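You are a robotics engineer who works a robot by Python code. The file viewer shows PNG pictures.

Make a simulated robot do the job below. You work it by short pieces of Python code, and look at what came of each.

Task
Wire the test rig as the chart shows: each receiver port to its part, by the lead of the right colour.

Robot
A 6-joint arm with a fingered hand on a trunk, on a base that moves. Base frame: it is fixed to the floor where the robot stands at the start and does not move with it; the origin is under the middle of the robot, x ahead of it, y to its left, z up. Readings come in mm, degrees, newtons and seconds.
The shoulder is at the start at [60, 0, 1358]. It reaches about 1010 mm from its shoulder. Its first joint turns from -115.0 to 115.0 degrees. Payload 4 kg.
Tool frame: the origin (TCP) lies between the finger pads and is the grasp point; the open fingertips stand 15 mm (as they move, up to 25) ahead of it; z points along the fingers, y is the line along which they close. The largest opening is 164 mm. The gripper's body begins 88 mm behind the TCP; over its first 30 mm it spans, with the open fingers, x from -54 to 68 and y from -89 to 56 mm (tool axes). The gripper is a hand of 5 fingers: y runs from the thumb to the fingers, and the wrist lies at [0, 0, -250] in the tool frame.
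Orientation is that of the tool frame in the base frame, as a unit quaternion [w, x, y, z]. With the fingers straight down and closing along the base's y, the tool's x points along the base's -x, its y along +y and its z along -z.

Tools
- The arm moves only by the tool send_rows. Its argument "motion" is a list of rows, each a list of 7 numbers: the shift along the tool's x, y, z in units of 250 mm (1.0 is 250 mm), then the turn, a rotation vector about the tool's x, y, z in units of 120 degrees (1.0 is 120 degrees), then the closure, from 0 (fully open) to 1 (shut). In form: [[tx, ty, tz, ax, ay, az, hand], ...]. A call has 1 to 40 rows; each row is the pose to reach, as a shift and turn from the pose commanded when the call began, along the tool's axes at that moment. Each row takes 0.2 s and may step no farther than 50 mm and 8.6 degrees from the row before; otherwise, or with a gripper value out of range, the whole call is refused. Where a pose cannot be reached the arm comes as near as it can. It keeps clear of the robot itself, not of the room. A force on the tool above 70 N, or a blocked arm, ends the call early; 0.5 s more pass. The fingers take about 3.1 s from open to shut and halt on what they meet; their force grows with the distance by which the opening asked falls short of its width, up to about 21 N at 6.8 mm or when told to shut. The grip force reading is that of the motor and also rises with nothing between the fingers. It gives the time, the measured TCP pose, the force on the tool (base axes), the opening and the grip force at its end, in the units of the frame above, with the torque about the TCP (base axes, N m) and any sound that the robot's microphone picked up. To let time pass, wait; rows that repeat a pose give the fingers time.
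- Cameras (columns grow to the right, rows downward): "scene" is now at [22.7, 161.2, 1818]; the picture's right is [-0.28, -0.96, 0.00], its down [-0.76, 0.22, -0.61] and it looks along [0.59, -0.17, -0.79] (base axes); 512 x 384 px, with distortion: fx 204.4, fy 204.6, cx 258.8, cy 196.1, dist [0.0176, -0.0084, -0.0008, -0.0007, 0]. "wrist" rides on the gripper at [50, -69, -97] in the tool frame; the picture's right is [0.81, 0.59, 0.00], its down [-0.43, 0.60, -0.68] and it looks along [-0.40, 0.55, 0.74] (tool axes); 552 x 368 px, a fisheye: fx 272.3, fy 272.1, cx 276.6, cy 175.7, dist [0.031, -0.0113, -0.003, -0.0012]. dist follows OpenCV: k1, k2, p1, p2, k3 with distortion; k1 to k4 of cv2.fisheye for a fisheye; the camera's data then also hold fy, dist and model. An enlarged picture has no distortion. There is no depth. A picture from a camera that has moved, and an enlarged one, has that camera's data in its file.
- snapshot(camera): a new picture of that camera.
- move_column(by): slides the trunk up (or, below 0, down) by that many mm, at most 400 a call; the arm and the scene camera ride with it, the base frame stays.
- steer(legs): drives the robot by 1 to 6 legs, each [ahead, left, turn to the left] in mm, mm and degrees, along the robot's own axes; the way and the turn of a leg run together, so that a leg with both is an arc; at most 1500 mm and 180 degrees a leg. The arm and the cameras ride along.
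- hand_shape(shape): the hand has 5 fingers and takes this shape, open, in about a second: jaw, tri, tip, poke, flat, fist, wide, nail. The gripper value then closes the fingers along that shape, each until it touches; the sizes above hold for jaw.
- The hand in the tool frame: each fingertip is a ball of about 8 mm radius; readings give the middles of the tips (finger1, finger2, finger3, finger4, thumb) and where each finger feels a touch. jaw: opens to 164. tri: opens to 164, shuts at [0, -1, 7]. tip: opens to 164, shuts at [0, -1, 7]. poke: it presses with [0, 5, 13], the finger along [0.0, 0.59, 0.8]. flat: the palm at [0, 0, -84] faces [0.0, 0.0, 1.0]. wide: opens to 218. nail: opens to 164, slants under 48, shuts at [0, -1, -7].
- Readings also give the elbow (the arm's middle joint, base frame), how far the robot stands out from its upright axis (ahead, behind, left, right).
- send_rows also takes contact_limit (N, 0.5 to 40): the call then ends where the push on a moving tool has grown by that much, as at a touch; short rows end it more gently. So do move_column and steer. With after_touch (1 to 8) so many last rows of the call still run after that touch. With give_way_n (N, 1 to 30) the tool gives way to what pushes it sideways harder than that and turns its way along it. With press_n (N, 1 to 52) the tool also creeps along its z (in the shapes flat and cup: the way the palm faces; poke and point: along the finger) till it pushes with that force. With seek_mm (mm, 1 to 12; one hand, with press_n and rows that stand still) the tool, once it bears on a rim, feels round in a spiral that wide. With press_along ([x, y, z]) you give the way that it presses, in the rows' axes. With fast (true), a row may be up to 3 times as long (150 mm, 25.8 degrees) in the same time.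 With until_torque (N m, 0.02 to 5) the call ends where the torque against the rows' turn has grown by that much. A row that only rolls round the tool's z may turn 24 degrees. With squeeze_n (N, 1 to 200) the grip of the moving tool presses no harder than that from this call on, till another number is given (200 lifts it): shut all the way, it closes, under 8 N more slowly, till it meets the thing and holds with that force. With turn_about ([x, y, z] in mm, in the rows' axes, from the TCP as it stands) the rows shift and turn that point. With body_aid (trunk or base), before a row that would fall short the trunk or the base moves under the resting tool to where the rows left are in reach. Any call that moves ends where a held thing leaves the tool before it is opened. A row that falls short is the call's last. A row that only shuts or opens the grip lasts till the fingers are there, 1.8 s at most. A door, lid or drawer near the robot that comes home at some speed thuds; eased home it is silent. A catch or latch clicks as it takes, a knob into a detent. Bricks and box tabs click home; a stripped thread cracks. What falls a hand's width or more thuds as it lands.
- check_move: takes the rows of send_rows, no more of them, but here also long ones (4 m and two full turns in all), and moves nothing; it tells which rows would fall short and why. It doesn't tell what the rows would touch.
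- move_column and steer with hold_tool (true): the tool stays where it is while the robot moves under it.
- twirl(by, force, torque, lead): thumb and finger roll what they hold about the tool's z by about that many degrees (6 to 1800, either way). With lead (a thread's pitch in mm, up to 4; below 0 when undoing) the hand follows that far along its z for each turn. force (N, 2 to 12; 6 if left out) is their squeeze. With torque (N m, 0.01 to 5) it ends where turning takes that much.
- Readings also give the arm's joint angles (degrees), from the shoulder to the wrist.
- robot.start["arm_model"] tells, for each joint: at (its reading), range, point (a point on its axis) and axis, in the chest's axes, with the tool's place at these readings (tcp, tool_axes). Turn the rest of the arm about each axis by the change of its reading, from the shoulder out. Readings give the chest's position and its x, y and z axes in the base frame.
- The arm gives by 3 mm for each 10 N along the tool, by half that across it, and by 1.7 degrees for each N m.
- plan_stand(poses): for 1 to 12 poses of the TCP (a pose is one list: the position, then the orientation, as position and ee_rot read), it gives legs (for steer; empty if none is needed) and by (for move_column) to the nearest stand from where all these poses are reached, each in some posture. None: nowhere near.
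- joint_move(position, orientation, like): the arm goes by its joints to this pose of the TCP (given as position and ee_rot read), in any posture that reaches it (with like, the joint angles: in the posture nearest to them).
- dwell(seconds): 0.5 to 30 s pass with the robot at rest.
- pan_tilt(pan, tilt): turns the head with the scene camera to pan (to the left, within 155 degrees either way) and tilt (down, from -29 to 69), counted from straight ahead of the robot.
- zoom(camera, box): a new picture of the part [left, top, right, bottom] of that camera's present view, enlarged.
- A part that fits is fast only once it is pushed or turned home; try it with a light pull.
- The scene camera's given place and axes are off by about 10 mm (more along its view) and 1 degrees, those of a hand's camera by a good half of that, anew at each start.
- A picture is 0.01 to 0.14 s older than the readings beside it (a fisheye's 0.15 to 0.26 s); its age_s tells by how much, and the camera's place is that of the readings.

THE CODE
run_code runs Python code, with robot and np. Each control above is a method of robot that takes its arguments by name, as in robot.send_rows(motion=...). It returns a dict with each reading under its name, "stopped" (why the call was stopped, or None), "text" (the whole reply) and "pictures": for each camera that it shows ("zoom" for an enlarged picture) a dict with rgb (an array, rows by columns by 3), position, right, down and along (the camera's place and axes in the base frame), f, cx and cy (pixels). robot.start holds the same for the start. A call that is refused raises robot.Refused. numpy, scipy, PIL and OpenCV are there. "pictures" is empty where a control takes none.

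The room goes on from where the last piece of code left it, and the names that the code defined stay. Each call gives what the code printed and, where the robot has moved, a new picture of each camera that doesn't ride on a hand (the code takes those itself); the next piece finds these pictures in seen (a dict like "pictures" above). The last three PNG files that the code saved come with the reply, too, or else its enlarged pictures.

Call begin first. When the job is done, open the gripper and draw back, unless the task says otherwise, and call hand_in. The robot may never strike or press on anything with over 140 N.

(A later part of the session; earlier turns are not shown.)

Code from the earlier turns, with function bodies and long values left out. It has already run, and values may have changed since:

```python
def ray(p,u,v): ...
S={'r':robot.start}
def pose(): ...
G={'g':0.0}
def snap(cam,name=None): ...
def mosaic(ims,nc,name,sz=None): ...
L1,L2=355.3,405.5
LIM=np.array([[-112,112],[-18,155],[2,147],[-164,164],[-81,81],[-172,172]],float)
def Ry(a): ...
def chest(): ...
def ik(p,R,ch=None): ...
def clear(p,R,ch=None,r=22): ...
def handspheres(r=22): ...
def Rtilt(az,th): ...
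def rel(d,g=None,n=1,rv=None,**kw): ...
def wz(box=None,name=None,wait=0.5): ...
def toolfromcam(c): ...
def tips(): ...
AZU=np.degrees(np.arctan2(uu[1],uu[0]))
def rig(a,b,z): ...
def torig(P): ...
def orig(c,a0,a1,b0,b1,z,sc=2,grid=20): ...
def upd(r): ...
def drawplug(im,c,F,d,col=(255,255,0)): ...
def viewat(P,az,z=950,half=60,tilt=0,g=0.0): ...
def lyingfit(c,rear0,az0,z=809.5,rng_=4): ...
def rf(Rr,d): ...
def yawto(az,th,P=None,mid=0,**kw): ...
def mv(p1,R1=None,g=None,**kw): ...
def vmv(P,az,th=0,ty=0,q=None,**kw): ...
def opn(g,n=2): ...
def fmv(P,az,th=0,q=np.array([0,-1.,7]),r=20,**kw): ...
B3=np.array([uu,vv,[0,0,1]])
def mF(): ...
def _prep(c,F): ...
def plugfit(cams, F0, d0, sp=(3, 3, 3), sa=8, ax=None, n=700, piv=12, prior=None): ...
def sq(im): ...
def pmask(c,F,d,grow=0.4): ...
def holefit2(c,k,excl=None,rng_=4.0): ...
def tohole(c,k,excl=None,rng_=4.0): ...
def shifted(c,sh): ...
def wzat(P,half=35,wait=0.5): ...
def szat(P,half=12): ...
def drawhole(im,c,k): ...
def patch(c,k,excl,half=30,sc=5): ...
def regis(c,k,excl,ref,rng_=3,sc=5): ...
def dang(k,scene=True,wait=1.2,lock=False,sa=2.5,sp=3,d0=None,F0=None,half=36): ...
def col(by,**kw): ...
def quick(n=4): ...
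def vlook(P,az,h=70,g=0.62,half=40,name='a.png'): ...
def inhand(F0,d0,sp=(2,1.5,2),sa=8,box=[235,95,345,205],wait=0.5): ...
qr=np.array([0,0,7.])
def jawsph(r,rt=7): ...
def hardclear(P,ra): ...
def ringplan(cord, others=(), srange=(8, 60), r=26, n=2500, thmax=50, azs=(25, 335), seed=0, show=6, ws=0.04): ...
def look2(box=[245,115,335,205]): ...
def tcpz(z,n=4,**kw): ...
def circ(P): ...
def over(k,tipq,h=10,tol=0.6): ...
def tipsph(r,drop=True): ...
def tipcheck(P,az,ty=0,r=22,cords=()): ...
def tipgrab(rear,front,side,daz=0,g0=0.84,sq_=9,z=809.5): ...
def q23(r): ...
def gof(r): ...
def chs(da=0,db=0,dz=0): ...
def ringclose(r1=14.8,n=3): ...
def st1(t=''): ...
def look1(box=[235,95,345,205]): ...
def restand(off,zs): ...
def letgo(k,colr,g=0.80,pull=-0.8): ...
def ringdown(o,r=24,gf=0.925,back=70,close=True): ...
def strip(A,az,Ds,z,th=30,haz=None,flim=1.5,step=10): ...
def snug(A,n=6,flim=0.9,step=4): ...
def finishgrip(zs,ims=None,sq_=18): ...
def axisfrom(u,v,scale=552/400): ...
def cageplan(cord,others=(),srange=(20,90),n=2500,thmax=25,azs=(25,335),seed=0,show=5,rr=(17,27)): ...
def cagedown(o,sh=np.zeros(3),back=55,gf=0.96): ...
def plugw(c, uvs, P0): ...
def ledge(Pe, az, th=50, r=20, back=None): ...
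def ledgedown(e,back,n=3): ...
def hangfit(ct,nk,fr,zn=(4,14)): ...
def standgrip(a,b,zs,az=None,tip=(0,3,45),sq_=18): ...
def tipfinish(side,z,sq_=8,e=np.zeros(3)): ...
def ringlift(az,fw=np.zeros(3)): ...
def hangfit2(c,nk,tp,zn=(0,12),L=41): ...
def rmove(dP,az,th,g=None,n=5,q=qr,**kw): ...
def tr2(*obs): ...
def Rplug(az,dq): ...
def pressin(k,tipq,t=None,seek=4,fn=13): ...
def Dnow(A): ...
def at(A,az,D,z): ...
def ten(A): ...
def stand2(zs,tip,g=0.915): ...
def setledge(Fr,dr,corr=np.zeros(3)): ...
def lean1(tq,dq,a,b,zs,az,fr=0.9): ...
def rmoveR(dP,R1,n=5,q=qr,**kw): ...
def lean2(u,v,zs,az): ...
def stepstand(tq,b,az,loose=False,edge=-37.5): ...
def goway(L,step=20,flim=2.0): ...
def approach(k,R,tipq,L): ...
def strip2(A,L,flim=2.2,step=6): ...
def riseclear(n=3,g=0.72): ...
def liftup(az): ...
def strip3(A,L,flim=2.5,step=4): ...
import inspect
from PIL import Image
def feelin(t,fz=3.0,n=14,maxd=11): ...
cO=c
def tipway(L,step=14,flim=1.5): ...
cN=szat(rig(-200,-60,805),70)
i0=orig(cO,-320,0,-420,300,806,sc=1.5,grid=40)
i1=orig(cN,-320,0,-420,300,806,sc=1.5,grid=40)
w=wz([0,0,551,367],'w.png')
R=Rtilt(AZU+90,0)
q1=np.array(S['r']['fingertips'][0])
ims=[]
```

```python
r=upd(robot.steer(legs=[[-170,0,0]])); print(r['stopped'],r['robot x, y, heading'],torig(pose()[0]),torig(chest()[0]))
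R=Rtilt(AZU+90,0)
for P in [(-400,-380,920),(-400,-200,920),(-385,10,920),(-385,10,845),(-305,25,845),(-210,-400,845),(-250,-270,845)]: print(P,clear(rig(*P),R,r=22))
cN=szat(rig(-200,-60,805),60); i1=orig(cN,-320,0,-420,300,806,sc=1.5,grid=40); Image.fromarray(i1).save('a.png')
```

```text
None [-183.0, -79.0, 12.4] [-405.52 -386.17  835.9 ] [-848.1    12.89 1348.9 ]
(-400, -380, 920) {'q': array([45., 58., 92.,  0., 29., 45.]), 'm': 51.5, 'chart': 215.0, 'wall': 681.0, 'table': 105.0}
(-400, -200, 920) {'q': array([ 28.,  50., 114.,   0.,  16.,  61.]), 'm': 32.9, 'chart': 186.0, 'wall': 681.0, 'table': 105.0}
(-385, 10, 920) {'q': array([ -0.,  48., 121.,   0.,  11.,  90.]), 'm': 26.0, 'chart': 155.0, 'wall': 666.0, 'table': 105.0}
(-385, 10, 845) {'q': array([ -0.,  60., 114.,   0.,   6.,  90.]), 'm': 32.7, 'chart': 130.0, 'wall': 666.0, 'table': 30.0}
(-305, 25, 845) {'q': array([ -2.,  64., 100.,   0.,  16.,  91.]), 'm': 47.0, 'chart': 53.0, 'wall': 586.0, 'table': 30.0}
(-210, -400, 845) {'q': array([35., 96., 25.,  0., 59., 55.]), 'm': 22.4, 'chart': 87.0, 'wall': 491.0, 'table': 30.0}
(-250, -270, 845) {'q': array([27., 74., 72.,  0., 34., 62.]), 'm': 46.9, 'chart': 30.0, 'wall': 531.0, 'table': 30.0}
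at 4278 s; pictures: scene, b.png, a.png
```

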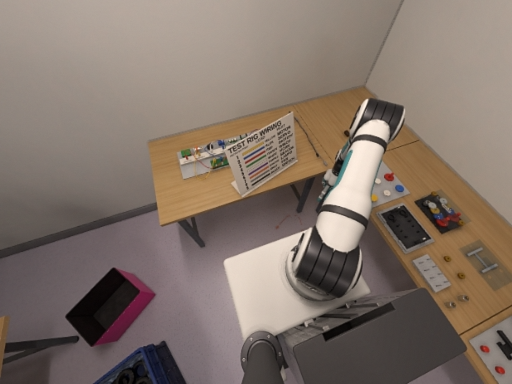

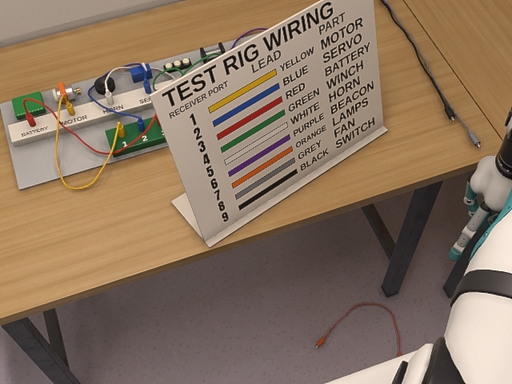

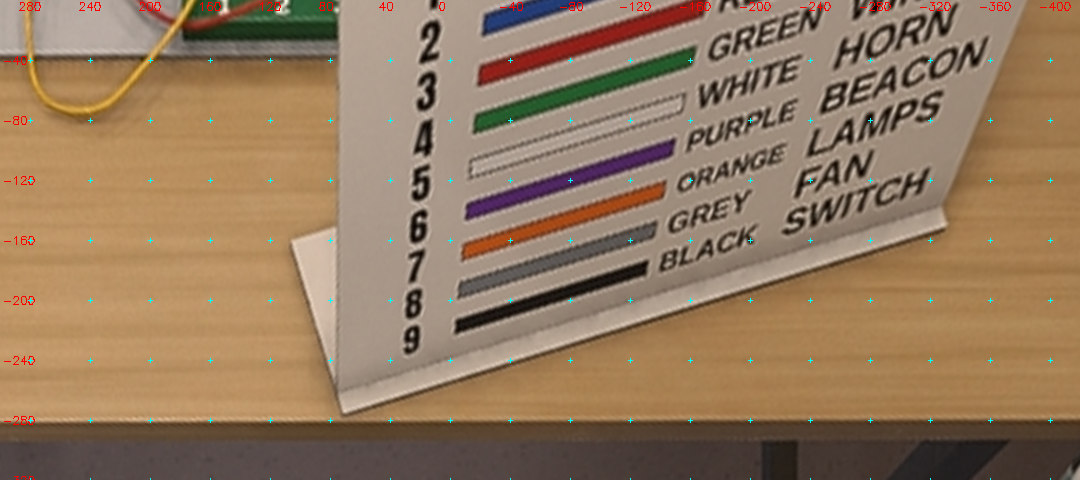

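```python
for i in range(3):
    r=tcpz(920,4); print(r['stopped'],pose()[0][2])
    if not r['stopped']: break
S['heard']=None
yawto(90,0,rig(-410,-340,920)); R=Rtilt(AZU+90,0); q1=np.array(S['r']['fingertips'][0]); print(q1)
for P in [(-300,-150,920),(-290,40,920),(-280,42,845)]:
    r=mv(rig(*P)-R@q1,R,step=30); print(r['stopped'],mF())
print(torig(tips()[0])); c=szat(rig(-240,0,850),40); w=wz([0,0,551,367],wait=0); mosaic([c['rgb'],w['rgb']],2,'a.png',(720,540))
```

```text
None 922.5
[ 88.8 -29.7   5.5]
None [-0.13 -0.24 -0.11]
None [ 0.18  0.17 -0.31]
None [-0.07 -0.19  0.23]
[-279.99   40.64  846.69]
at 4290 s; pictures: scene, b.png, a.png
```

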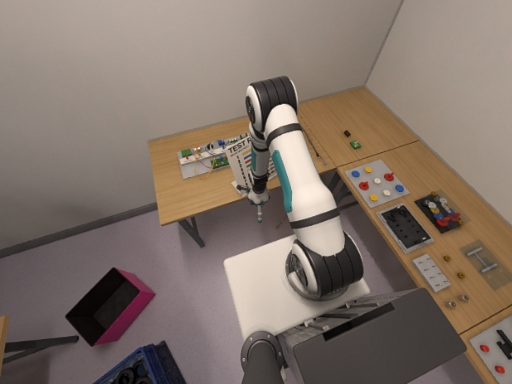

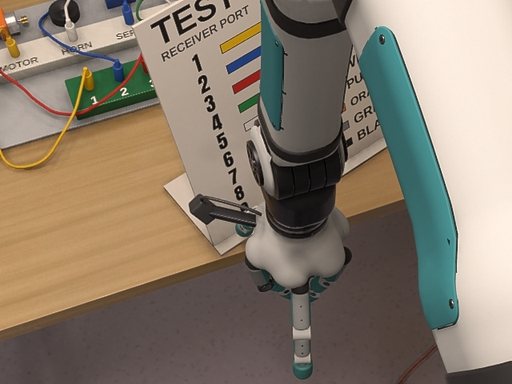

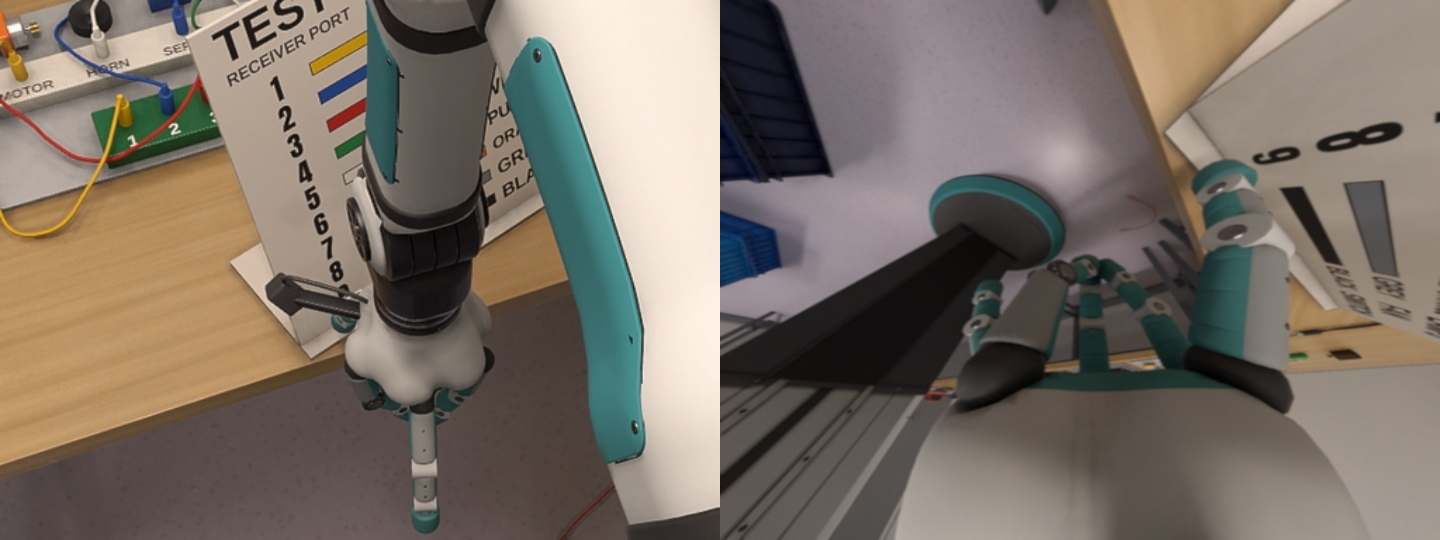

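```python
opn(0.9,3); q1=np.array(S['r']['fingertips'][0]); print(q1,torig(tips()[0]))
mv(rig(-275,42,842)-R@q1,R)
for i in range(5):
    r=rel(B3.T@np.array([12,2.5,0]),n=4,contact_limit=3); print(r['stopped'],torig(tips()[0]).round(1),mF(),S['r'].get('touch'))
    if r['stopped']: break
cN=szat(rig(-200,-60,805),60); i1=orig(cN,-320,0,-420,300,806,sc=1.5,grid=40); Image.fromarray(i1).save('a.png')
```

```text
[113.5 -37.2 -11.1] [-255.54   48.31  863.45]
None [-262.8   45.1  840.4] [-0.13 -0.05 -0.24] None
None [-250.7   48.8  840.4] [-0.74  0.11  0.49] [[122.6, -34.8, -9.6], None, None, None, None]
None [-240.7   48.9  839.7] [-0.26  0.04  0.05] [[121.8, -34.2, -7.1], None, None, None, None]
None [-225.9   55.5  842.1] [0.05 0.15 0.02] None
None [-214.5   55.9  842.2] [-0.62 -0.05  0.45] [[123.4, -35.0, -9.5], None, None, None, None]
at 4301 s; pictures: scene, b.png, a.png
```

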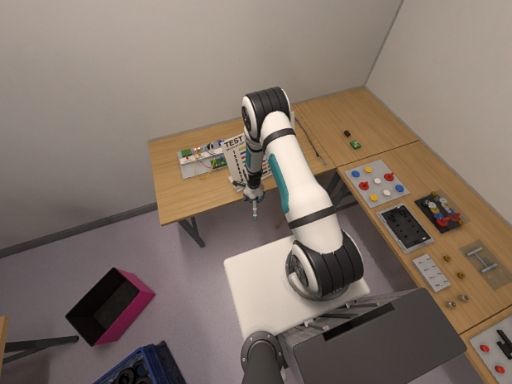

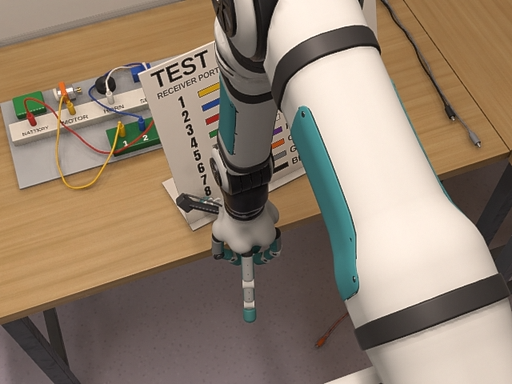

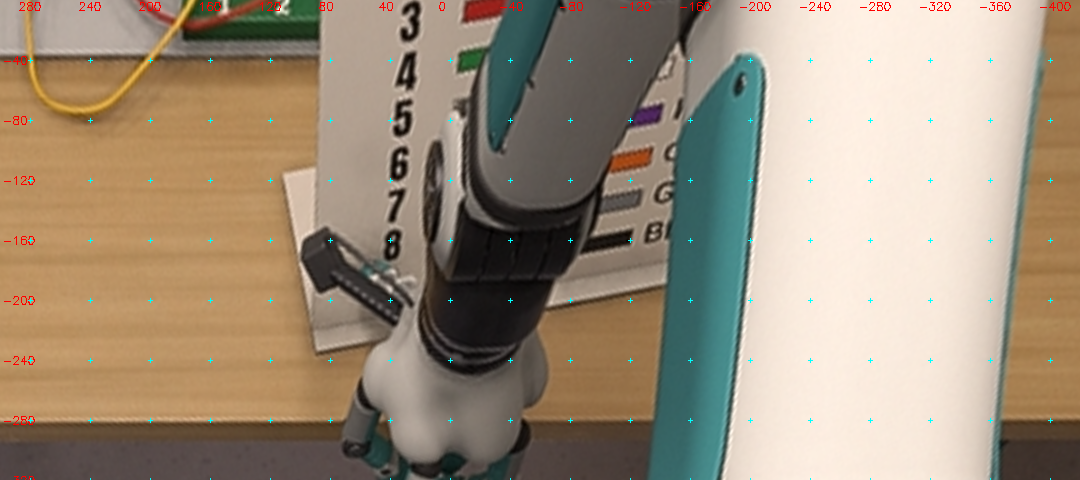

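```python
rel(B3.T@np.array([-60,-10,0]),n=4)
for P in [(-285,0,880),(-275,-200,880),(-260,-380,880)]:
    r=mv(rig(*P)-R@q1,R,step=30); print(r['stopped'],mF())
cN=szat(rig(-200,-60,805),60); i1=orig(cN,-320,0,-420,300,806,sc=1.5,grid=40); Image.fromarray(i1).save('a.png')
for P in [(-110,-360,860),(-150,-240,860)]: print(P,torig(rig(*P)-R@q1),clear(rig(*P)-R@q1,R,r=22))
```

```text
None [ 0.12  0.03 -0.14]
None [ 0.01  0.13 -0.26]
None [-0.39 -0.23 -0.19]
(-110, -360, 860) [-223.5 -397.2  848.9] {'q': array([35., 90., 36.,  0., 54., 54.]), 'm': 27.4, 'chart': 87.0, 'wall': 505.0, 'table': 33.9}
(-150, -240, 860) [-263.5 -277.2  848.9] {'q': array([28., 73., 74.,  0., 33., 61.]), 'm': 47.8, 'chart': 44.0, 'wall': 544.0, 'table': 33.9}
at 4309 s; pictures: scene, b.png, a.png
```

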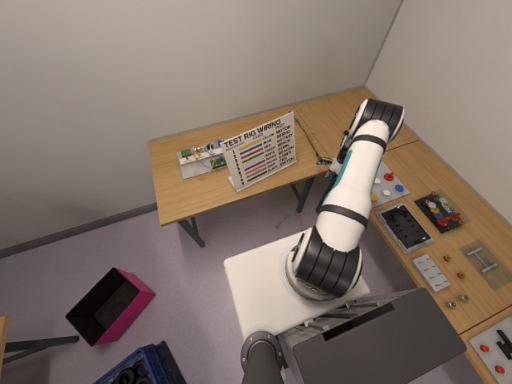

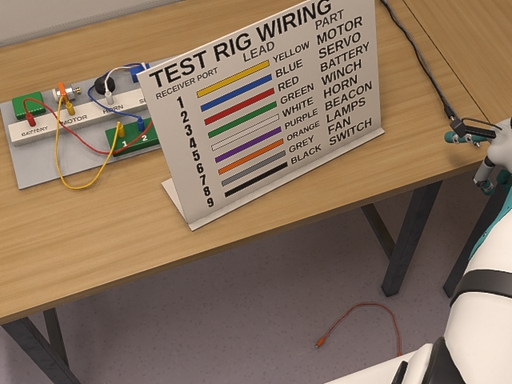

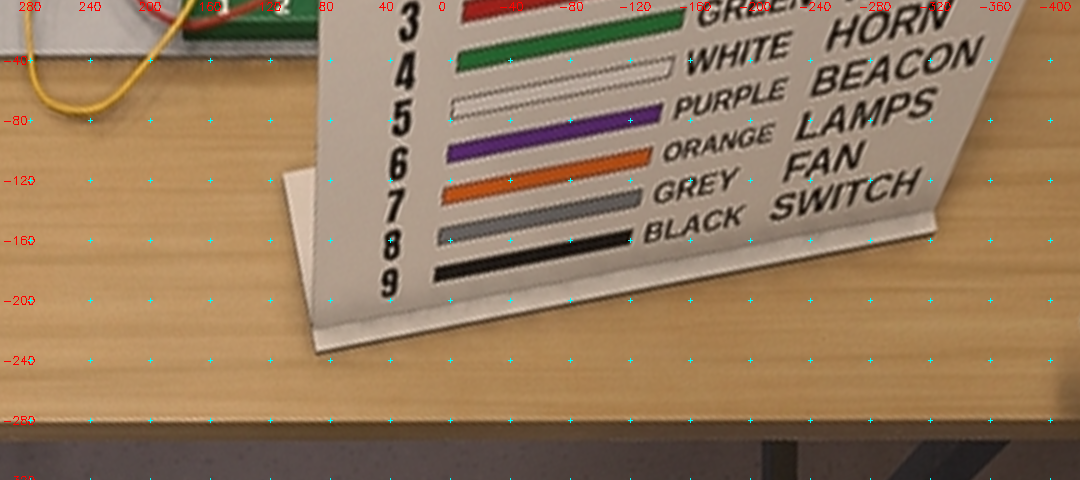

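```python
for P in [(-200,-375,870),(-108,-355,870),(-108,-350,846)]:
    r=mv(rig(*P)-R@q1,R,step=20); print(r['stopped'],mF(),torig(tips()[0]).round(0))
r=rel(B3.T@np.array([0,22,0]),n=8,contact_limit=2.5); print(r['stopped'],torig(tips()[0]).round(1),mF(),S['r'].get('touch'))
for i in range(4):
    r=rel(B3.T@np.array([-5,12,0]),n=4,contact_limit=3); print(r['stopped'],torig(tips()[0]).round(1),mF(),S['r'].get('touch'))
    if r['stopped']: break
cN=szat(rig(-200,-60,805),60); i1=orig(cN,-320,0,-420,300,806,sc=1.5,grid=40); Image.fromarray(i1).save('a.png')
```

```text
None [-0.24 -0.03  0.12] [-202. -373.  865.]
None [ 0.02  0.28 -0.09] [-113. -356.  870.]
None [0.17 0.19 0.11] [-110. -350.  846.]
None [-110.3 -328.5  843.6] [0.56 0.18 0.38] None
None [-116.7 -317.9  845. ] [ 0.45 -1.11  0.47] [[100.4, -39.7, -17.3], None, None, None, None]
None [-116.3 -304.7  847.2] [-0.45 -0.7  -0.39] [[102.2, -42.0, -28.6], None, None, None, None]
None [-119.  -291.9  851.5] [ 0.29 -1.17  0.2 ] [[104.5, -41.4, -25.3], None, None, None, None]
None [-124.1 -279.2  851.6] [-0.02 -0.99 -0.23] [[104.5, -42.2, -25.4], None, None, None, None]
at 4324 s; pictures: scene, b.png, a.png
```

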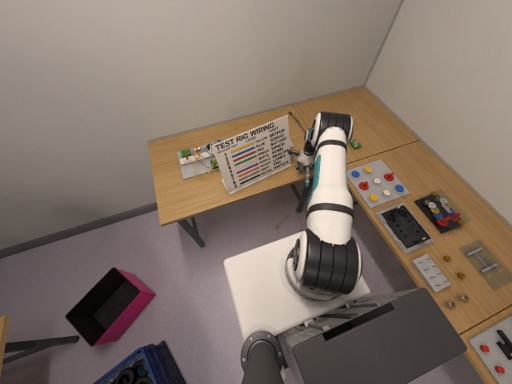

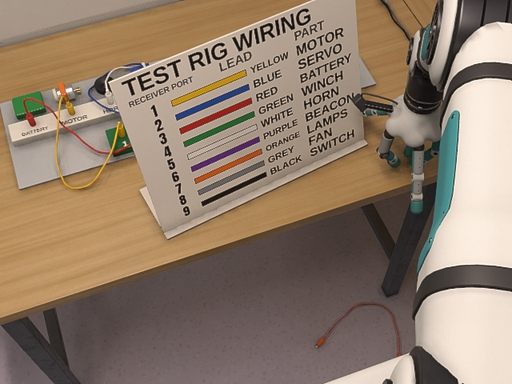

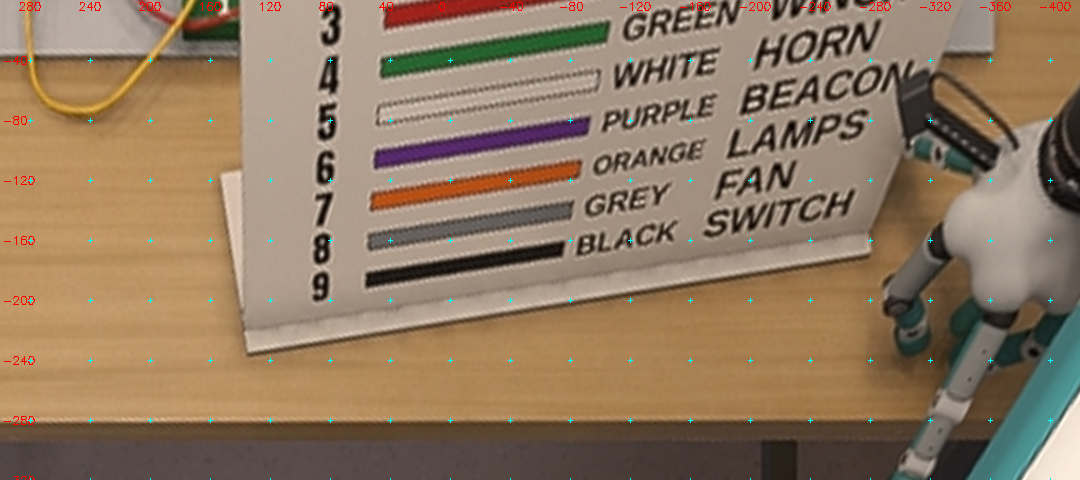

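```python
print(G,S['r']['fingertips'])
for i in range(4):
    r=rel(B3.T@np.array([-6.5,13.5,0]),n=4,contact_limit=3); print(r['stopped'],torig(tips()[0]).round(1),mF(),S['r'].get('touch'))
    if r['stopped']: break
rel(B3.T@np.array([0,-25,0]),n=4); rel(B3.T@np.array([-60,-60,40]),n=4)
cN=szat(rig(-200,-60,805),60); i1=orig(cN,-320,0,-420,300,806,sc=1.5,grid=40); mosaic([i0,i1],1,'a.png')
```

```text
{'g': 0.9} [[118.2, -38.3, -16.2], [9.6, 13.6, 6.9], [-8.9, 14.0, 6.5], [-113.0, -36.8, -11.2], [-1.3, -15.5, 6.5]]
None [-130.  -264.7  852.3] [ 0.48 -0.7   0.07] [[103.9, -41.6, -25.3], None, None, None, None]
None [-135.5 -252.5  852.1] [-0.16 -0.75 -0.31] [[105.5, -42.1, -25.1], None, None, None, None]
None [-142.5 -238.9  852.3] [-0.06 -1.07 -0.29] [[106.0, -42.3, -24.7], None, None, None, None]
None [-148.9 -225.2  851.4] [ 0.37 -1.19  0.04] [[105.8, -42.4, -25.0], None, None, None, None]
at 4334 s; pictures: scene, b.png, a.png
```

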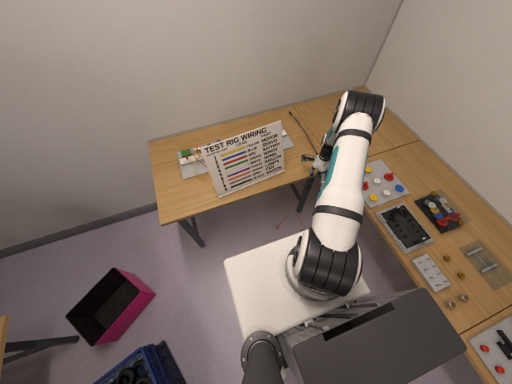

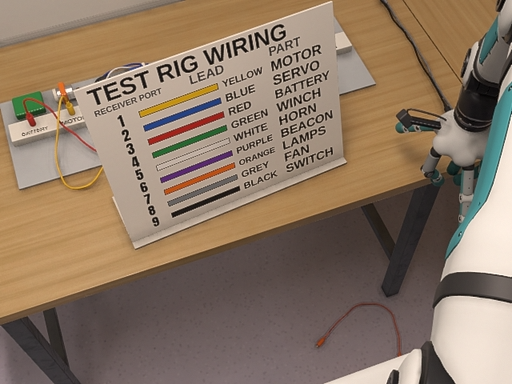

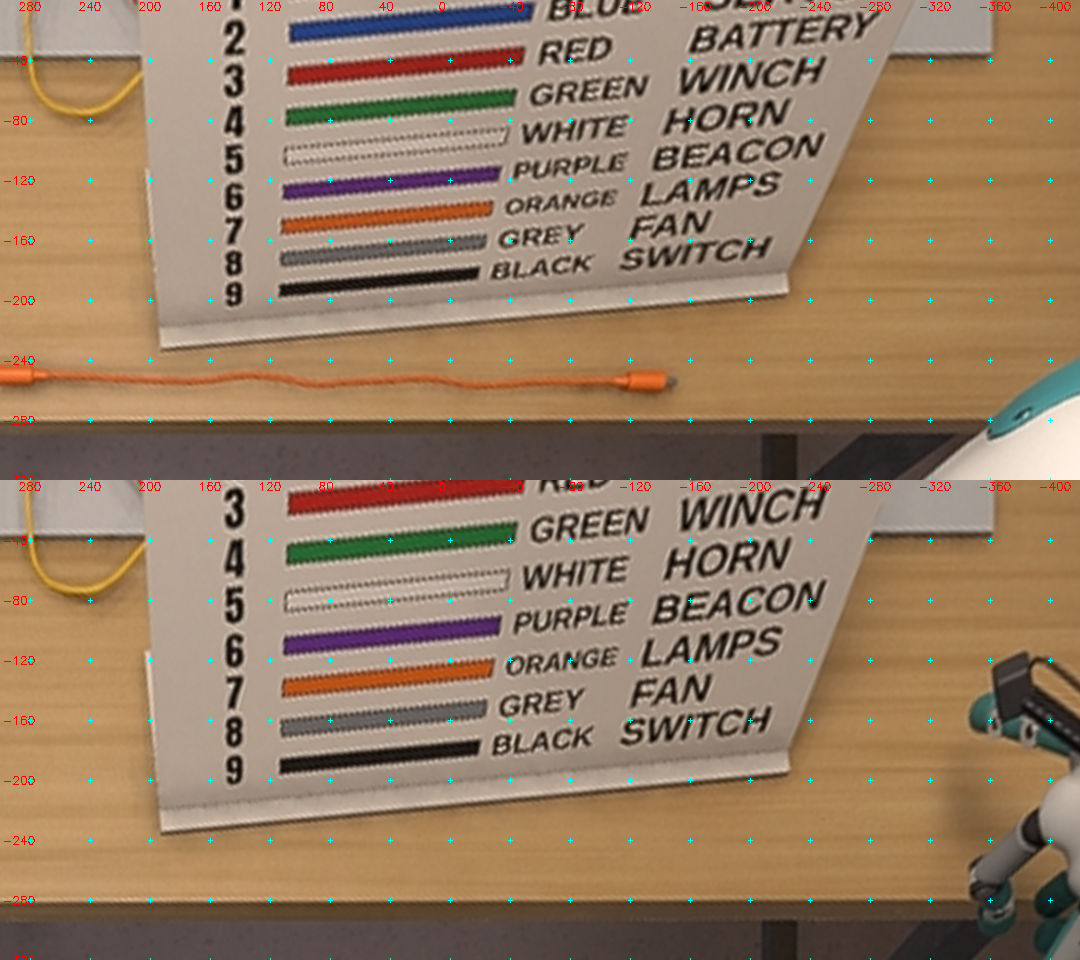

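```python
import types
fs=[k for k,v in globals().items() if isinstance(v,types.FunctionType)]
print(len(fs)); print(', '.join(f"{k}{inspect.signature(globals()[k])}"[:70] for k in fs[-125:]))
```

```text
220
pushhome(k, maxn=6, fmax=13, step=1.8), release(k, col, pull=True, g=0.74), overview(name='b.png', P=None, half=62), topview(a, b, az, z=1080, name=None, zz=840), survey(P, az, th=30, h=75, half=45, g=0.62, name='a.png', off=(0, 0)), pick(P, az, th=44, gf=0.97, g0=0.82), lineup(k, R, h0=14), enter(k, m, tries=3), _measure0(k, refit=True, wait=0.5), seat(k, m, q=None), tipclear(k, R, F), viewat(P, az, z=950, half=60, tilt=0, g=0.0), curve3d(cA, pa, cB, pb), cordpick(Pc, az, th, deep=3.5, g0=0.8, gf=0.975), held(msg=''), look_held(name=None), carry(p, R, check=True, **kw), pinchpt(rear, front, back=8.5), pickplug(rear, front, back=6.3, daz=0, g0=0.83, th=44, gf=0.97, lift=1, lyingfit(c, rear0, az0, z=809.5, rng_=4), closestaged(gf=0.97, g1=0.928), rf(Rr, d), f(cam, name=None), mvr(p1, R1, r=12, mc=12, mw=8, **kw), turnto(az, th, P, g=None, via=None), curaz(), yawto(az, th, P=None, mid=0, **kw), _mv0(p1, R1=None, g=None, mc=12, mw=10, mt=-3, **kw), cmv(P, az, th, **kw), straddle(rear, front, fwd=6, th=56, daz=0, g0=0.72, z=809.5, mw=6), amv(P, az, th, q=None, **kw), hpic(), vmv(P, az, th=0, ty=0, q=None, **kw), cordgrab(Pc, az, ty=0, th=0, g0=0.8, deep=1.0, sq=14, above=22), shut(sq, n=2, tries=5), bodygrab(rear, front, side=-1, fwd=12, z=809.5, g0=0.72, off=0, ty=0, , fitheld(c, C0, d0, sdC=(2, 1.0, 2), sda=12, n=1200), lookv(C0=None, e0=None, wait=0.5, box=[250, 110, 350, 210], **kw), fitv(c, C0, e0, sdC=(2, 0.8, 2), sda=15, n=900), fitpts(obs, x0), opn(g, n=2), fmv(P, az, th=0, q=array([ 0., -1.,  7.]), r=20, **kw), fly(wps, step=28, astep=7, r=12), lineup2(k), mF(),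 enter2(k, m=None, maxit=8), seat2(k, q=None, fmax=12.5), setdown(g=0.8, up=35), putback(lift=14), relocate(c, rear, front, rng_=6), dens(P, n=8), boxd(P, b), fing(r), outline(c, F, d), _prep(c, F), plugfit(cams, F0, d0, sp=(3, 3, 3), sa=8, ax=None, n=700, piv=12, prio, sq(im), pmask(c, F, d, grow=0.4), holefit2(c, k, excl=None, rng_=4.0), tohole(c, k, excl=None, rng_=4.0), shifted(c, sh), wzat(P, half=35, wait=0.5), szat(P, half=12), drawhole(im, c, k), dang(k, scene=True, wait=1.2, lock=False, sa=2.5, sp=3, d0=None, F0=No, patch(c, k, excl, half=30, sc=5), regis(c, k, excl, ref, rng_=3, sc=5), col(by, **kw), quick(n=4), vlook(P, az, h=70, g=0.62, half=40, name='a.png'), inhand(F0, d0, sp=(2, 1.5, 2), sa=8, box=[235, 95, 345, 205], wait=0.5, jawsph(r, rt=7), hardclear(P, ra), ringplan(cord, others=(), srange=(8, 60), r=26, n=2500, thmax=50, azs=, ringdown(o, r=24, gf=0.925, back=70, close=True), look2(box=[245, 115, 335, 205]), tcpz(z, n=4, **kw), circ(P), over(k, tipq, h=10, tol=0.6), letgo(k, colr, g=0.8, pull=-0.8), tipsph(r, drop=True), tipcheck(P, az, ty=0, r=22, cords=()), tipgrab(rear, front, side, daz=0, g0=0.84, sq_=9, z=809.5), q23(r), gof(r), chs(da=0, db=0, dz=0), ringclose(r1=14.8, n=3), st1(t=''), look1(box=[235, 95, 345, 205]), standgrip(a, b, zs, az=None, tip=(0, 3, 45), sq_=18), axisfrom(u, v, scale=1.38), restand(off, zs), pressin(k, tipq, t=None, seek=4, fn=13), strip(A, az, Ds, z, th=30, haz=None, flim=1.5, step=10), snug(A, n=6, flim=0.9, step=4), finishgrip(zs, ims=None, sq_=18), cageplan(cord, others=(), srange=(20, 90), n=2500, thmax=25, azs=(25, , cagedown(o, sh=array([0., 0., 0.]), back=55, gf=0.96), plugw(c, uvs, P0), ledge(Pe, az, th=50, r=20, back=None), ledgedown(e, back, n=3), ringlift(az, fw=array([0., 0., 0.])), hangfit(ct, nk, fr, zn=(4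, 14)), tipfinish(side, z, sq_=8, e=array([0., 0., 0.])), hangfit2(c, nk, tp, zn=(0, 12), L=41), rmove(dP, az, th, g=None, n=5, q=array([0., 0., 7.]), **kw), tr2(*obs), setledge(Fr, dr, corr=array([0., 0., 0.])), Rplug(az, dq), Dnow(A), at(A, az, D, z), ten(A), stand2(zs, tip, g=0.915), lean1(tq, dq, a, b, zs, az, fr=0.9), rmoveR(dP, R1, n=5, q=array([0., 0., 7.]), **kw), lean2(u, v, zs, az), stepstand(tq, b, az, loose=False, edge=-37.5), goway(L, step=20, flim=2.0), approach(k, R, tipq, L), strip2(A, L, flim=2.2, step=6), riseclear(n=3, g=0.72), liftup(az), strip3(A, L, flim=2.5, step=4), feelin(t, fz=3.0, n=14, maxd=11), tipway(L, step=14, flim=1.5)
at 4334 s; pictures: none, as the robot has not moved
```

```python
print(LIM, L1, L2)
cF=szat(rig(-280,-320,5),28); im=orig(cF,-450,-100,-520,-120,6,sc=2.2,grid=40); Image.fromarray(im).save('a.png')
```

```text
[[-112.  112.]
 [ -18.  155.]
 [   2.  147.]
 [-164.  164.]
 [ -81.   81.]
 [-172.  172.]] 355.3 405.5
at 4334 s; pictures: b.png, a.png
```

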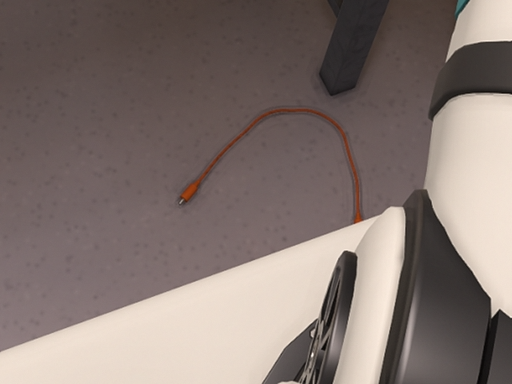

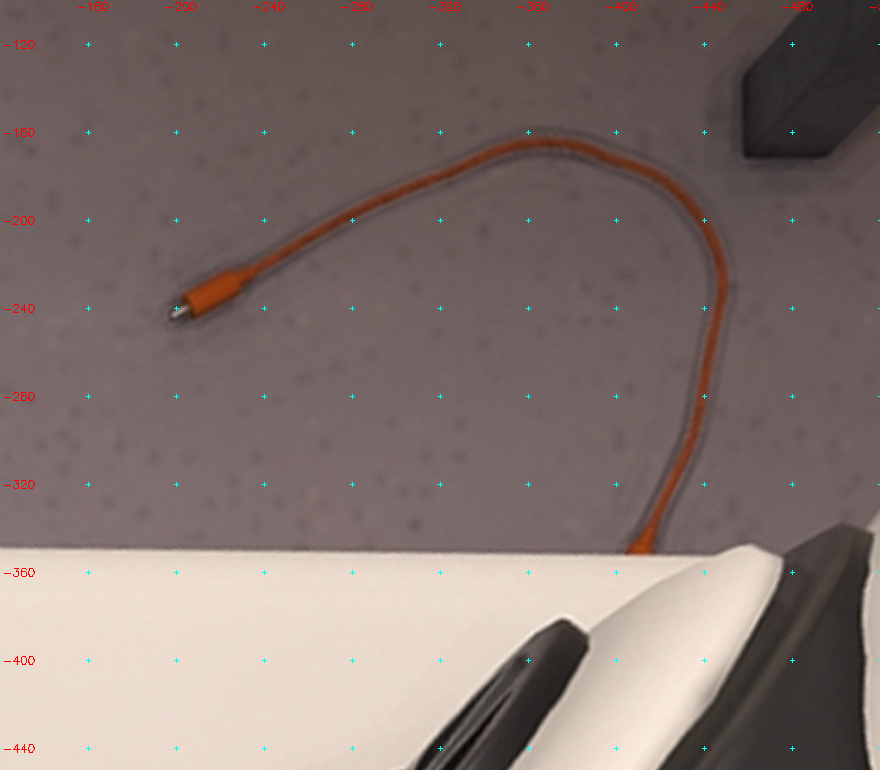

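```python
import linecache
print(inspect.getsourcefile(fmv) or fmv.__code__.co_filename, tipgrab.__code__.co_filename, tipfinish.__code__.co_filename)
ks=[k for k in linecache.cache if k.startswith(tipgrab.__code__.co_filename[:5])]
print(len(ks),ks[:3],ks[-3:])
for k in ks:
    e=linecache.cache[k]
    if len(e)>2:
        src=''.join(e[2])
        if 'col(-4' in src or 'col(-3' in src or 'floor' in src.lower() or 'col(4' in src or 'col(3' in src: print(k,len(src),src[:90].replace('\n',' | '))
```

```text
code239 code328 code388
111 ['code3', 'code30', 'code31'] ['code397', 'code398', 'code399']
at 4334 s; pictures: none, as the robot has not moved
```

```python
_clear0=clear; FLOOR=[False]
def clear(p,R,ch=None,r=22):
    c=_clear0(p,R,ch,r)
    if c is not None and FLOOR[0]:
        k=ik(p,R,ch); hs=handspheres(r); P=hs[:,:3]@R.T+p; ra=hs[:,3]; t=np.linspace(0,1,12)[:,None]
        P=np.vstack([P,k['W']+(k['Fa']-k['W'])*t,k['E']+(k['Sh']-k['E'])*t]); ra=np.r_[ra,np.linspace(48,60,12),np.full(12,75)]; Q=torig(P)
        dz=np.maximum(0,np.maximum(720-Q[:,2],Q[:,2]-800)); d1=np.hypot(np.maximum(0,-281-Q[:,0]),dz)-ra; d2=np.hypot(np.maximum(0,Q[:,1]+520),dz)-ra
        c['table']=round(float(min(d1.min(),d2.min(),(Q[:,2]-ra+3).min())),1)
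    return c
yawto(150,0,rig(-400,-300,930)); yawto(205,0,rig(-455,-230,900)); FLOOR[0]=True
print(clear(*pose()),torig(tips()).round(0))
for d in (-380,-380):
    r=col(d); print(r['stopped'],torig(pose()[0]),r['trunk travel left (down, up)'],clear(*pose()))
w=wz([0,0,551,367],'w.png')
```

```text
{'q': array([ 36.,  51., 118.,   1.,  11., -62.]), 'm': 29.1, 'chart': 236.0, 'wall': 749.0, 'table': 172.5} [[-537. -144.  912.]
 [-448. -216.  894.]
 [-440. -233.  895.]
 [-442. -349.  912.]
 [-470. -238.  895.]]
None [-457.64 -231.24  522.6 ] [-497.0, 493.0] {'q': array([ 36.,  51., 118.,  -0.,  11., -61.]), 'm': 29.0, 'chart': 217.0, 'wall': 750.0, 'table': 129.0}
None [-458.49 -230.02  141.5 ] [-117.0, 873.0] {'q': array([ 36.,  52., 118.,  -0.,  11., -61.]), 'm': 29.2, 'chart': 260.0, 'wall': 751.0, 'table': 129.5}
at 4349 s; pictures: scene, w.png
```

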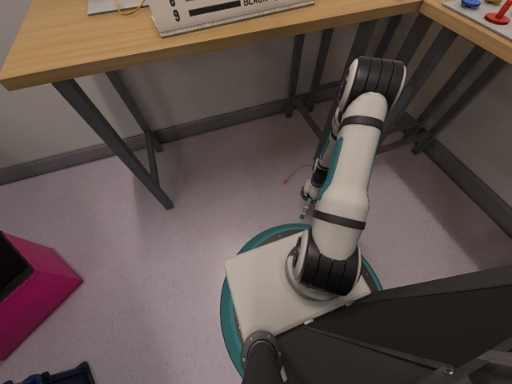

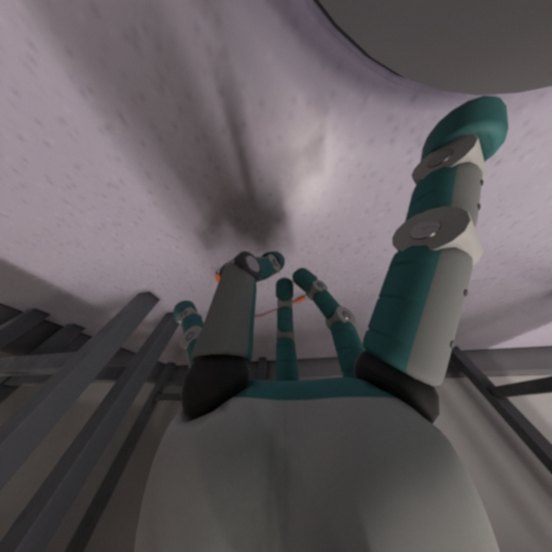

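```python
vmv(rig(-330,-220,190),205,0,0,qr); r=col(-70); print(r['trunk travel left (down, up)'],clear(*pose()))
upd(robot.hand_shape(shape='nail')); G['g']=0.0; opn(0.6,3); print(S['r']['fingertips'],S['r']['finger_gap'])
c=viewat(rig(-233,-217,6),205,z=110,half=50,g=0.6); print(clear(*pose()))
Image.fromarray(np.hstack([c['rgb'],orig(c,-280,-190,-262,-172,6,552/90,10)[:552,:552]])).save('a.png')
```

```text
[-47.0, 943.0] {'q': array([ 27.,  50., 102.,   1.,  28., -53.]), 'm': 45.3, 'chart': 238.0, 'wall': 619.0, 'table': 115.1}
[[113.1, -35.8, -10.2], [24.6, 32.9, 2.3], [-24.0, 31.3, 2.5], [-113.0, -37.2, -10.0], [0.1, -41.3, 3.1]] 63.3
{'q': array([ 22.,  59.,  87.,  -0.,  34., -47.]), 'm': 46.7, 'chart': 221.0, 'wall': 548.0, 'table': 97.4}
at 4358 s; pictures: scene, a.png
```

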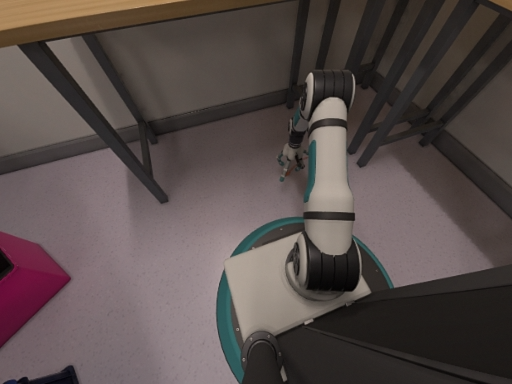

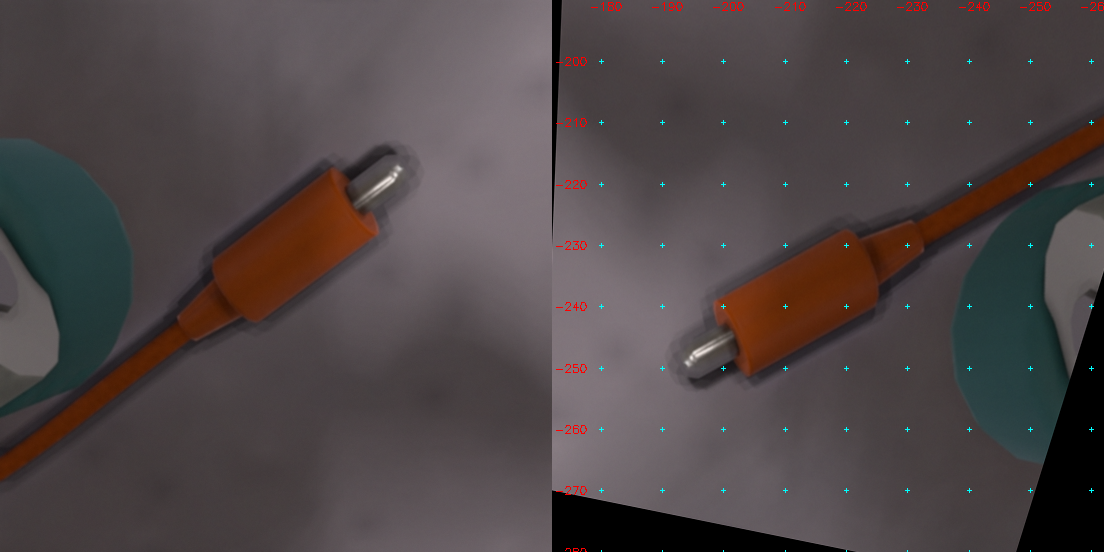

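```python
opn(0.855,4); print(S['r']['fingertips'],S['r']['finger_gap'])
ft=np.array(S['r']['fingertips']); qn=np.array([0,(ft[1:3,1].mean()+ft[4,1])/2,ft[[1,2,4],2].mean()]); print(qn)
Rr,d,sc=lyingfit(c,rig(-233.3,-222.5,6),AZU+118,z=6,rng_=3); print(rf(Rr,d),sc)
azp=np.degrees(np.arctan2(d[1],d[0]))-AZU; haz=azp+90; Pm=Rr+12*d; Pm[2]=6
vmv(Pm+[0,0,60],haz,0,0,qn); vmv(Pm+[0,0,24],haz,0,0,qn)
c0=wz([200,60,400,260]); p,R_=toolfromcam(c0); print(p-pose()[0])
Rr,d,sc=lyingfit(c0,Rr,AZU+azp,z=6); e=Rr+12*d-(p+R_@qn); print(rf(Rr,d),sc,B3@e)
Image.fromarray(drawplug(c0['rgb'].copy(),c0,Rr+24*d,d)).save('a.png')
```

```text
[[113.0, -36.7, -10.7], [11.4, 15.7, -6.7], [-11.2, 15.8, -7.9], [-109.8, -34.9, -7.3], [-0.4, -20.5, -7.1]] 23.2
[ 0.   -2.38 -7.23]
(array([-233.47, -222.28]), array([-245.27, -201.39])) 32.78354500663195
[0.38 0.22 1.82]
(array([-233.52, -222.02]), array([-244.74, -200.8 ])) 16.962254769044392 [  1.89  -0.53 -22.85]
at 4363 s; pictures: scene, a.png
```

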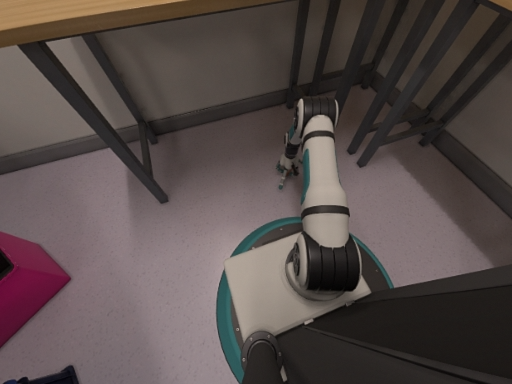

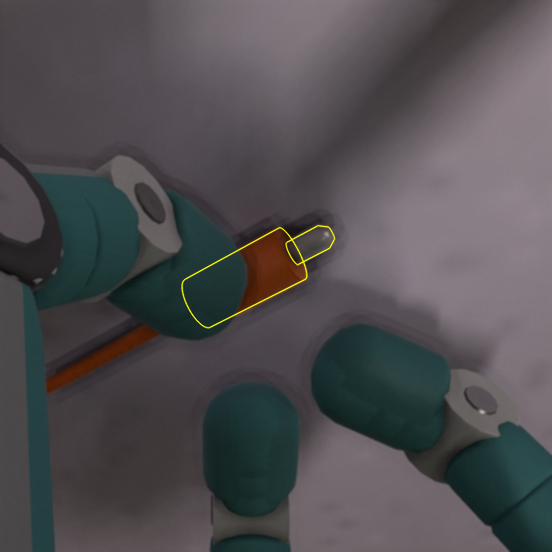

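```python
rel([e[0],e[1],e[2]+6.5],n=5); g=G['g']
r=upd(robot.send_rows(motion=[[0,0,0,0,0,0,g]]*4,press_n=3)); print(r['stopped'],tips()[:,2].round(1),r.get('touch'),r['wrist_force']); c1=wz([220,80,380,240],wait=0)
r=upd(robot.send_rows(motion=[[0,0,0,0,0,0,1.0]]*4,press_n=3,squeeze_n=5)); G['g']=1.0; st1('shut'); print(tips()[:,2].round(1),r['fingertips']); c2=wz([220,80,380,240],wait=0)
r=rel([0,0,32],n=4); st1('lift'); print(r['fingertips']); c3=wz([220,80,380,240])
mosaic([c1['rgb'],c2['rgb'],c3['rgb']],3,'a.png',(460,460))
```

```text
None [10.5  6.7  7.9  7.5  7.1] [None, [12.0, 16.3, -0.2], [-12.5, 16.1, -0.5], None, [-0.4, -19.1, 0.2]] [-1.4, -0.6, 3.2]
shut None 12.1 4.8 [[109.6, -35.5, -0.1], [7.5, 5.1, -6.5], [-8.6, 5.0, -8.0], [-108.4, -34.7, 0.8], [0.0, -6.5, -7.3]] [[8.2, 10.9, -8.6], [0.5, -13.1, -8.0]]
[6.6 8.7 7.9 5.7 8.1] [[109.2, -34.9, -6.8], [8.2, 10.9, -8.6], [-8.5, 11.2, -7.8], [-108.0, -34.8, -5.3], [0.5, -13.1, -8.0]]
lift None 11.4 5.1 [None, [7.8, 5.5, -6.7], [-8.2, 4.9, -7.0], None, [-0.4, -6.9, -6.4]] [[8.2, 10.9, -8.6], [0.5, -13.1, -8.0]]
[[96.4, -32.3, 2.1], [8.2, 10.9, -8.6], [-8.5, 11.2, -7.8], [-102.1, -33.1, -1.8], [0.5, -13.1, -8.0]]
at 4368 s; pictures: scene, a.png
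```

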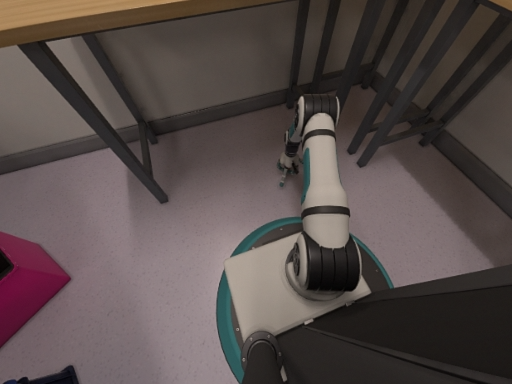

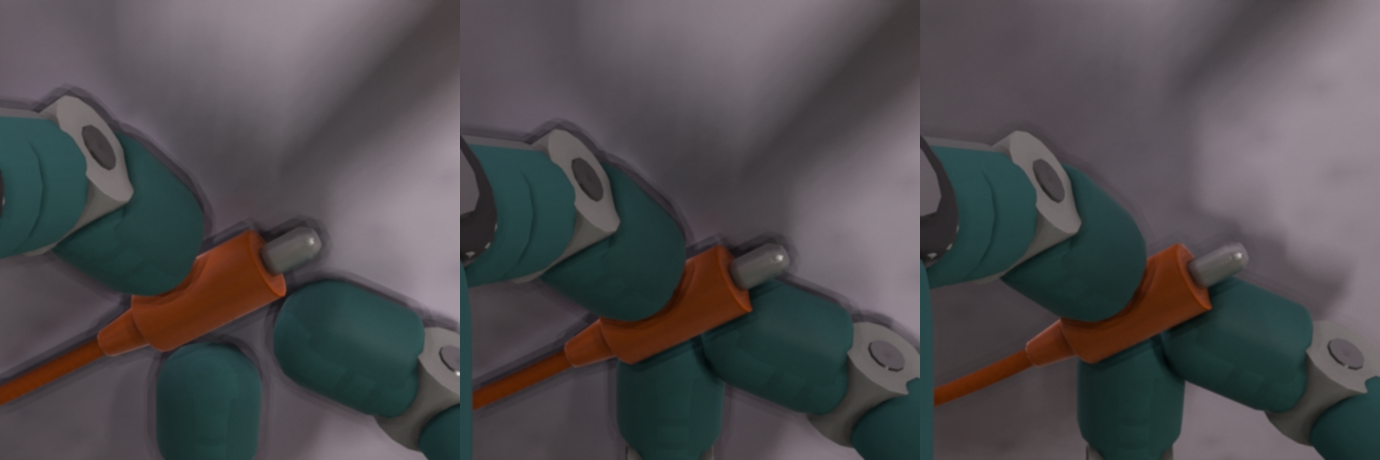

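```python
ims=[]
for i in range(3):
    im=inhand([12,-1,-6],[1,0,0],box=[225,100,335,210],wait=(0.5 if i==0 else 5)); ims.append(im); print(S['r']['t'],S['r'].get('touch'),S['r']['fingertips'])
    if S['r']['finger_gap']<5: break
mosaic(ims,3,'a.png',(460,460))
```

```text
in hand: centre [ 0.7 -1.4 -7.2] pitch -0.0 d [ 1.    0.04 -0.01] inl 10 gap 11.4 ff 5.2
4371.3 [None, [7.6, 4.8, -6.5], [-8.1, 4.1, -7.0], None, [-0.2, -8.1, -6.3]] [[96.4, -32.3, 2.1], [8.2, 10.9, -8.6], [-8.5, 11.2, -7.8], [-102.1, -33.1, -1.8], [0.5, -13.1, -8.0]]
in hand: centre [ 1.2 -1.8 -7.8] pitch 3.0 d [1.   0.06 0.05] inl 16 gap 11.7 ff 4.5
4377.4 [None, [8.1, 4.9, -6.5], [-8.0, 3.4, -7.0], None, [0.2, -8.5, -7.3]] [[96.4, -32.3, 2.1], [8.2, 10.9, -8.6], [-8.5, 11.2, -7.8], [-102.1, -33.1, -1.8], [0.5, -13.1, -8.0]]
in hand: centre [ 1.1 -1.4 -7. ] pitch 4.0 d [0.99 0.08 0.06] inl 14 gap 11.5 ff 4.5
4384.1 [None, [7.7, 4.4, -6.5], [-7.7, 4.9, -6.4], None, [0.0, -8.2, -6.2]] [[96.4, -32.3, 2.1], [8.4, 11.5, -6.8], [-7.1, 11.8, -7.1], [-102.1, -33.1, -1.8], [0.5, -13.1, -8.0]]
at 4384 s; pictures: scene, a.png
```

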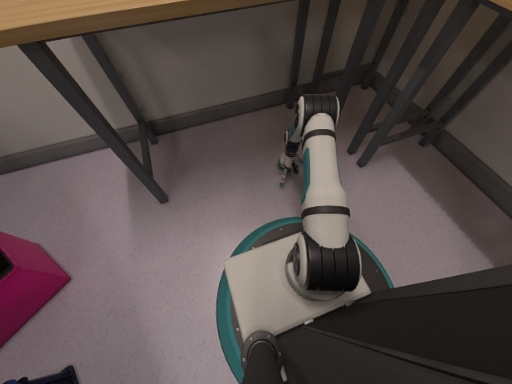

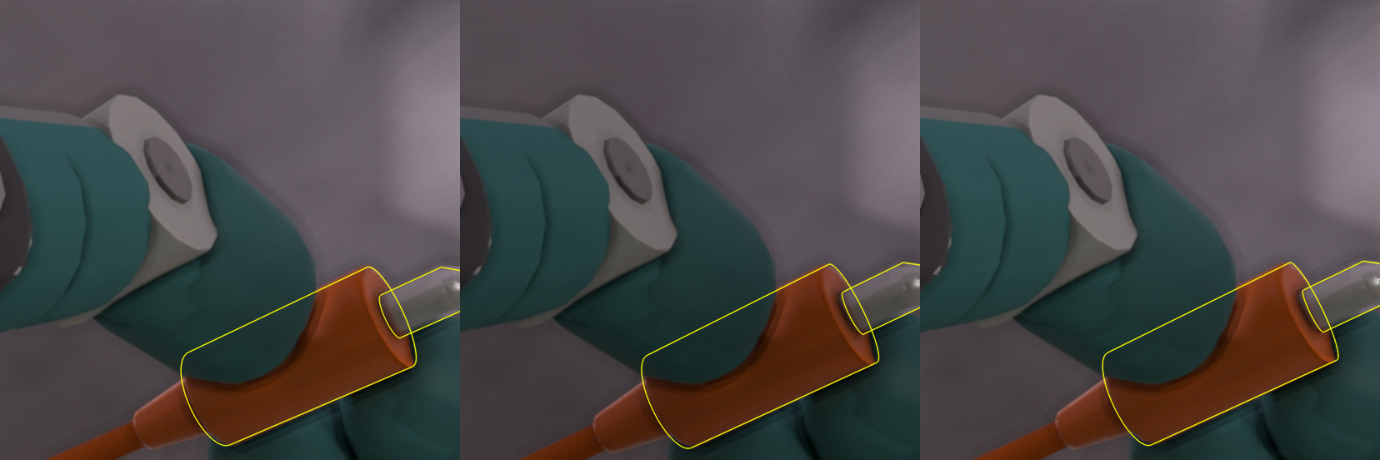

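```python
qn=np.array([0,-1.5,-7.]); S['heard']=None
def nchk(t=''):
    print(t,torig(pose()[0]).round(0),S['r']['stopped'],S['r']['finger_gap'],S['r']['finger_force'],[x for x in (S['r'].get('touch') or []) if x],S['heard'])
    if S['r']['stopped'] or S['r']['finger_gap']<7: raise RuntimeError('check')
for P,az,ty in [((-300,-240,110),190,8),((-370,-290,200),140,20)]:
    print(clear(rig(*P),Rtilt(AZU+az,0)@Ry(ty))); vmv(rig(*P),az,0,ty,qn,step=14,astep=4); nchk()
im1=inhand([12,-1,-7],[1,0,0],box=[225,100,335,210],wait=0)
for P,az,ty in [((-380,-310,260),95,40),((-380,-310,260),95,55)]: print(clear(rig(*P),Rtilt(AZU+az,0)@Ry(ty)))
c=szat(rig(-330,-320,80),50); mosaic([im1,c['rgb']],2,'a.png',(613,460))
```

```text
{'q': array([ 30.,  58.,  89.,  10.,  39., -48.]), 'm': 42.1, 'chart': 243.0, 'wall': 595.0, 'table': 95.2}
 [-298. -240.  103.] None 11.8 5.3 [[8.1, 4.7, -7.7], [-8.2, 4.7, -6.6], [0.2, -8.0, -6.7]] None
{'q': array([ 45.,  43., 104.,  32.,  39., -32.]), 'm': 41.5, 'chart': 307.0, 'wall': 672.0, 'table': 181.3}
 [-369. -287.  193.] None 11.8 4.9 [[9.2, 5.3, -6.6], [-7.8, 4.5, -7.0], [-0.7, -7.1, -6.8]] None
in hand: centre [ 1.3 -0.9 -7. ] pitch 5.0 d [0.99 0.08 0.08] inl 15 gap 11.8 ff 4.9
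{'q': array([ 53.,  31., 124.,  88.,  33., -49.]), 'm': 23.1, 'chart': 370.0, 'wall': 707.0, 'table': 223.8}
{'q': array([ 58.,  37., 126., 104.,  49., -70.]), 'm': 21.2, 'chart': 389.0, 'wall': 710.0, 'table': 210.6}
at 4391 s; pictures: scene, b.png, a.png
```

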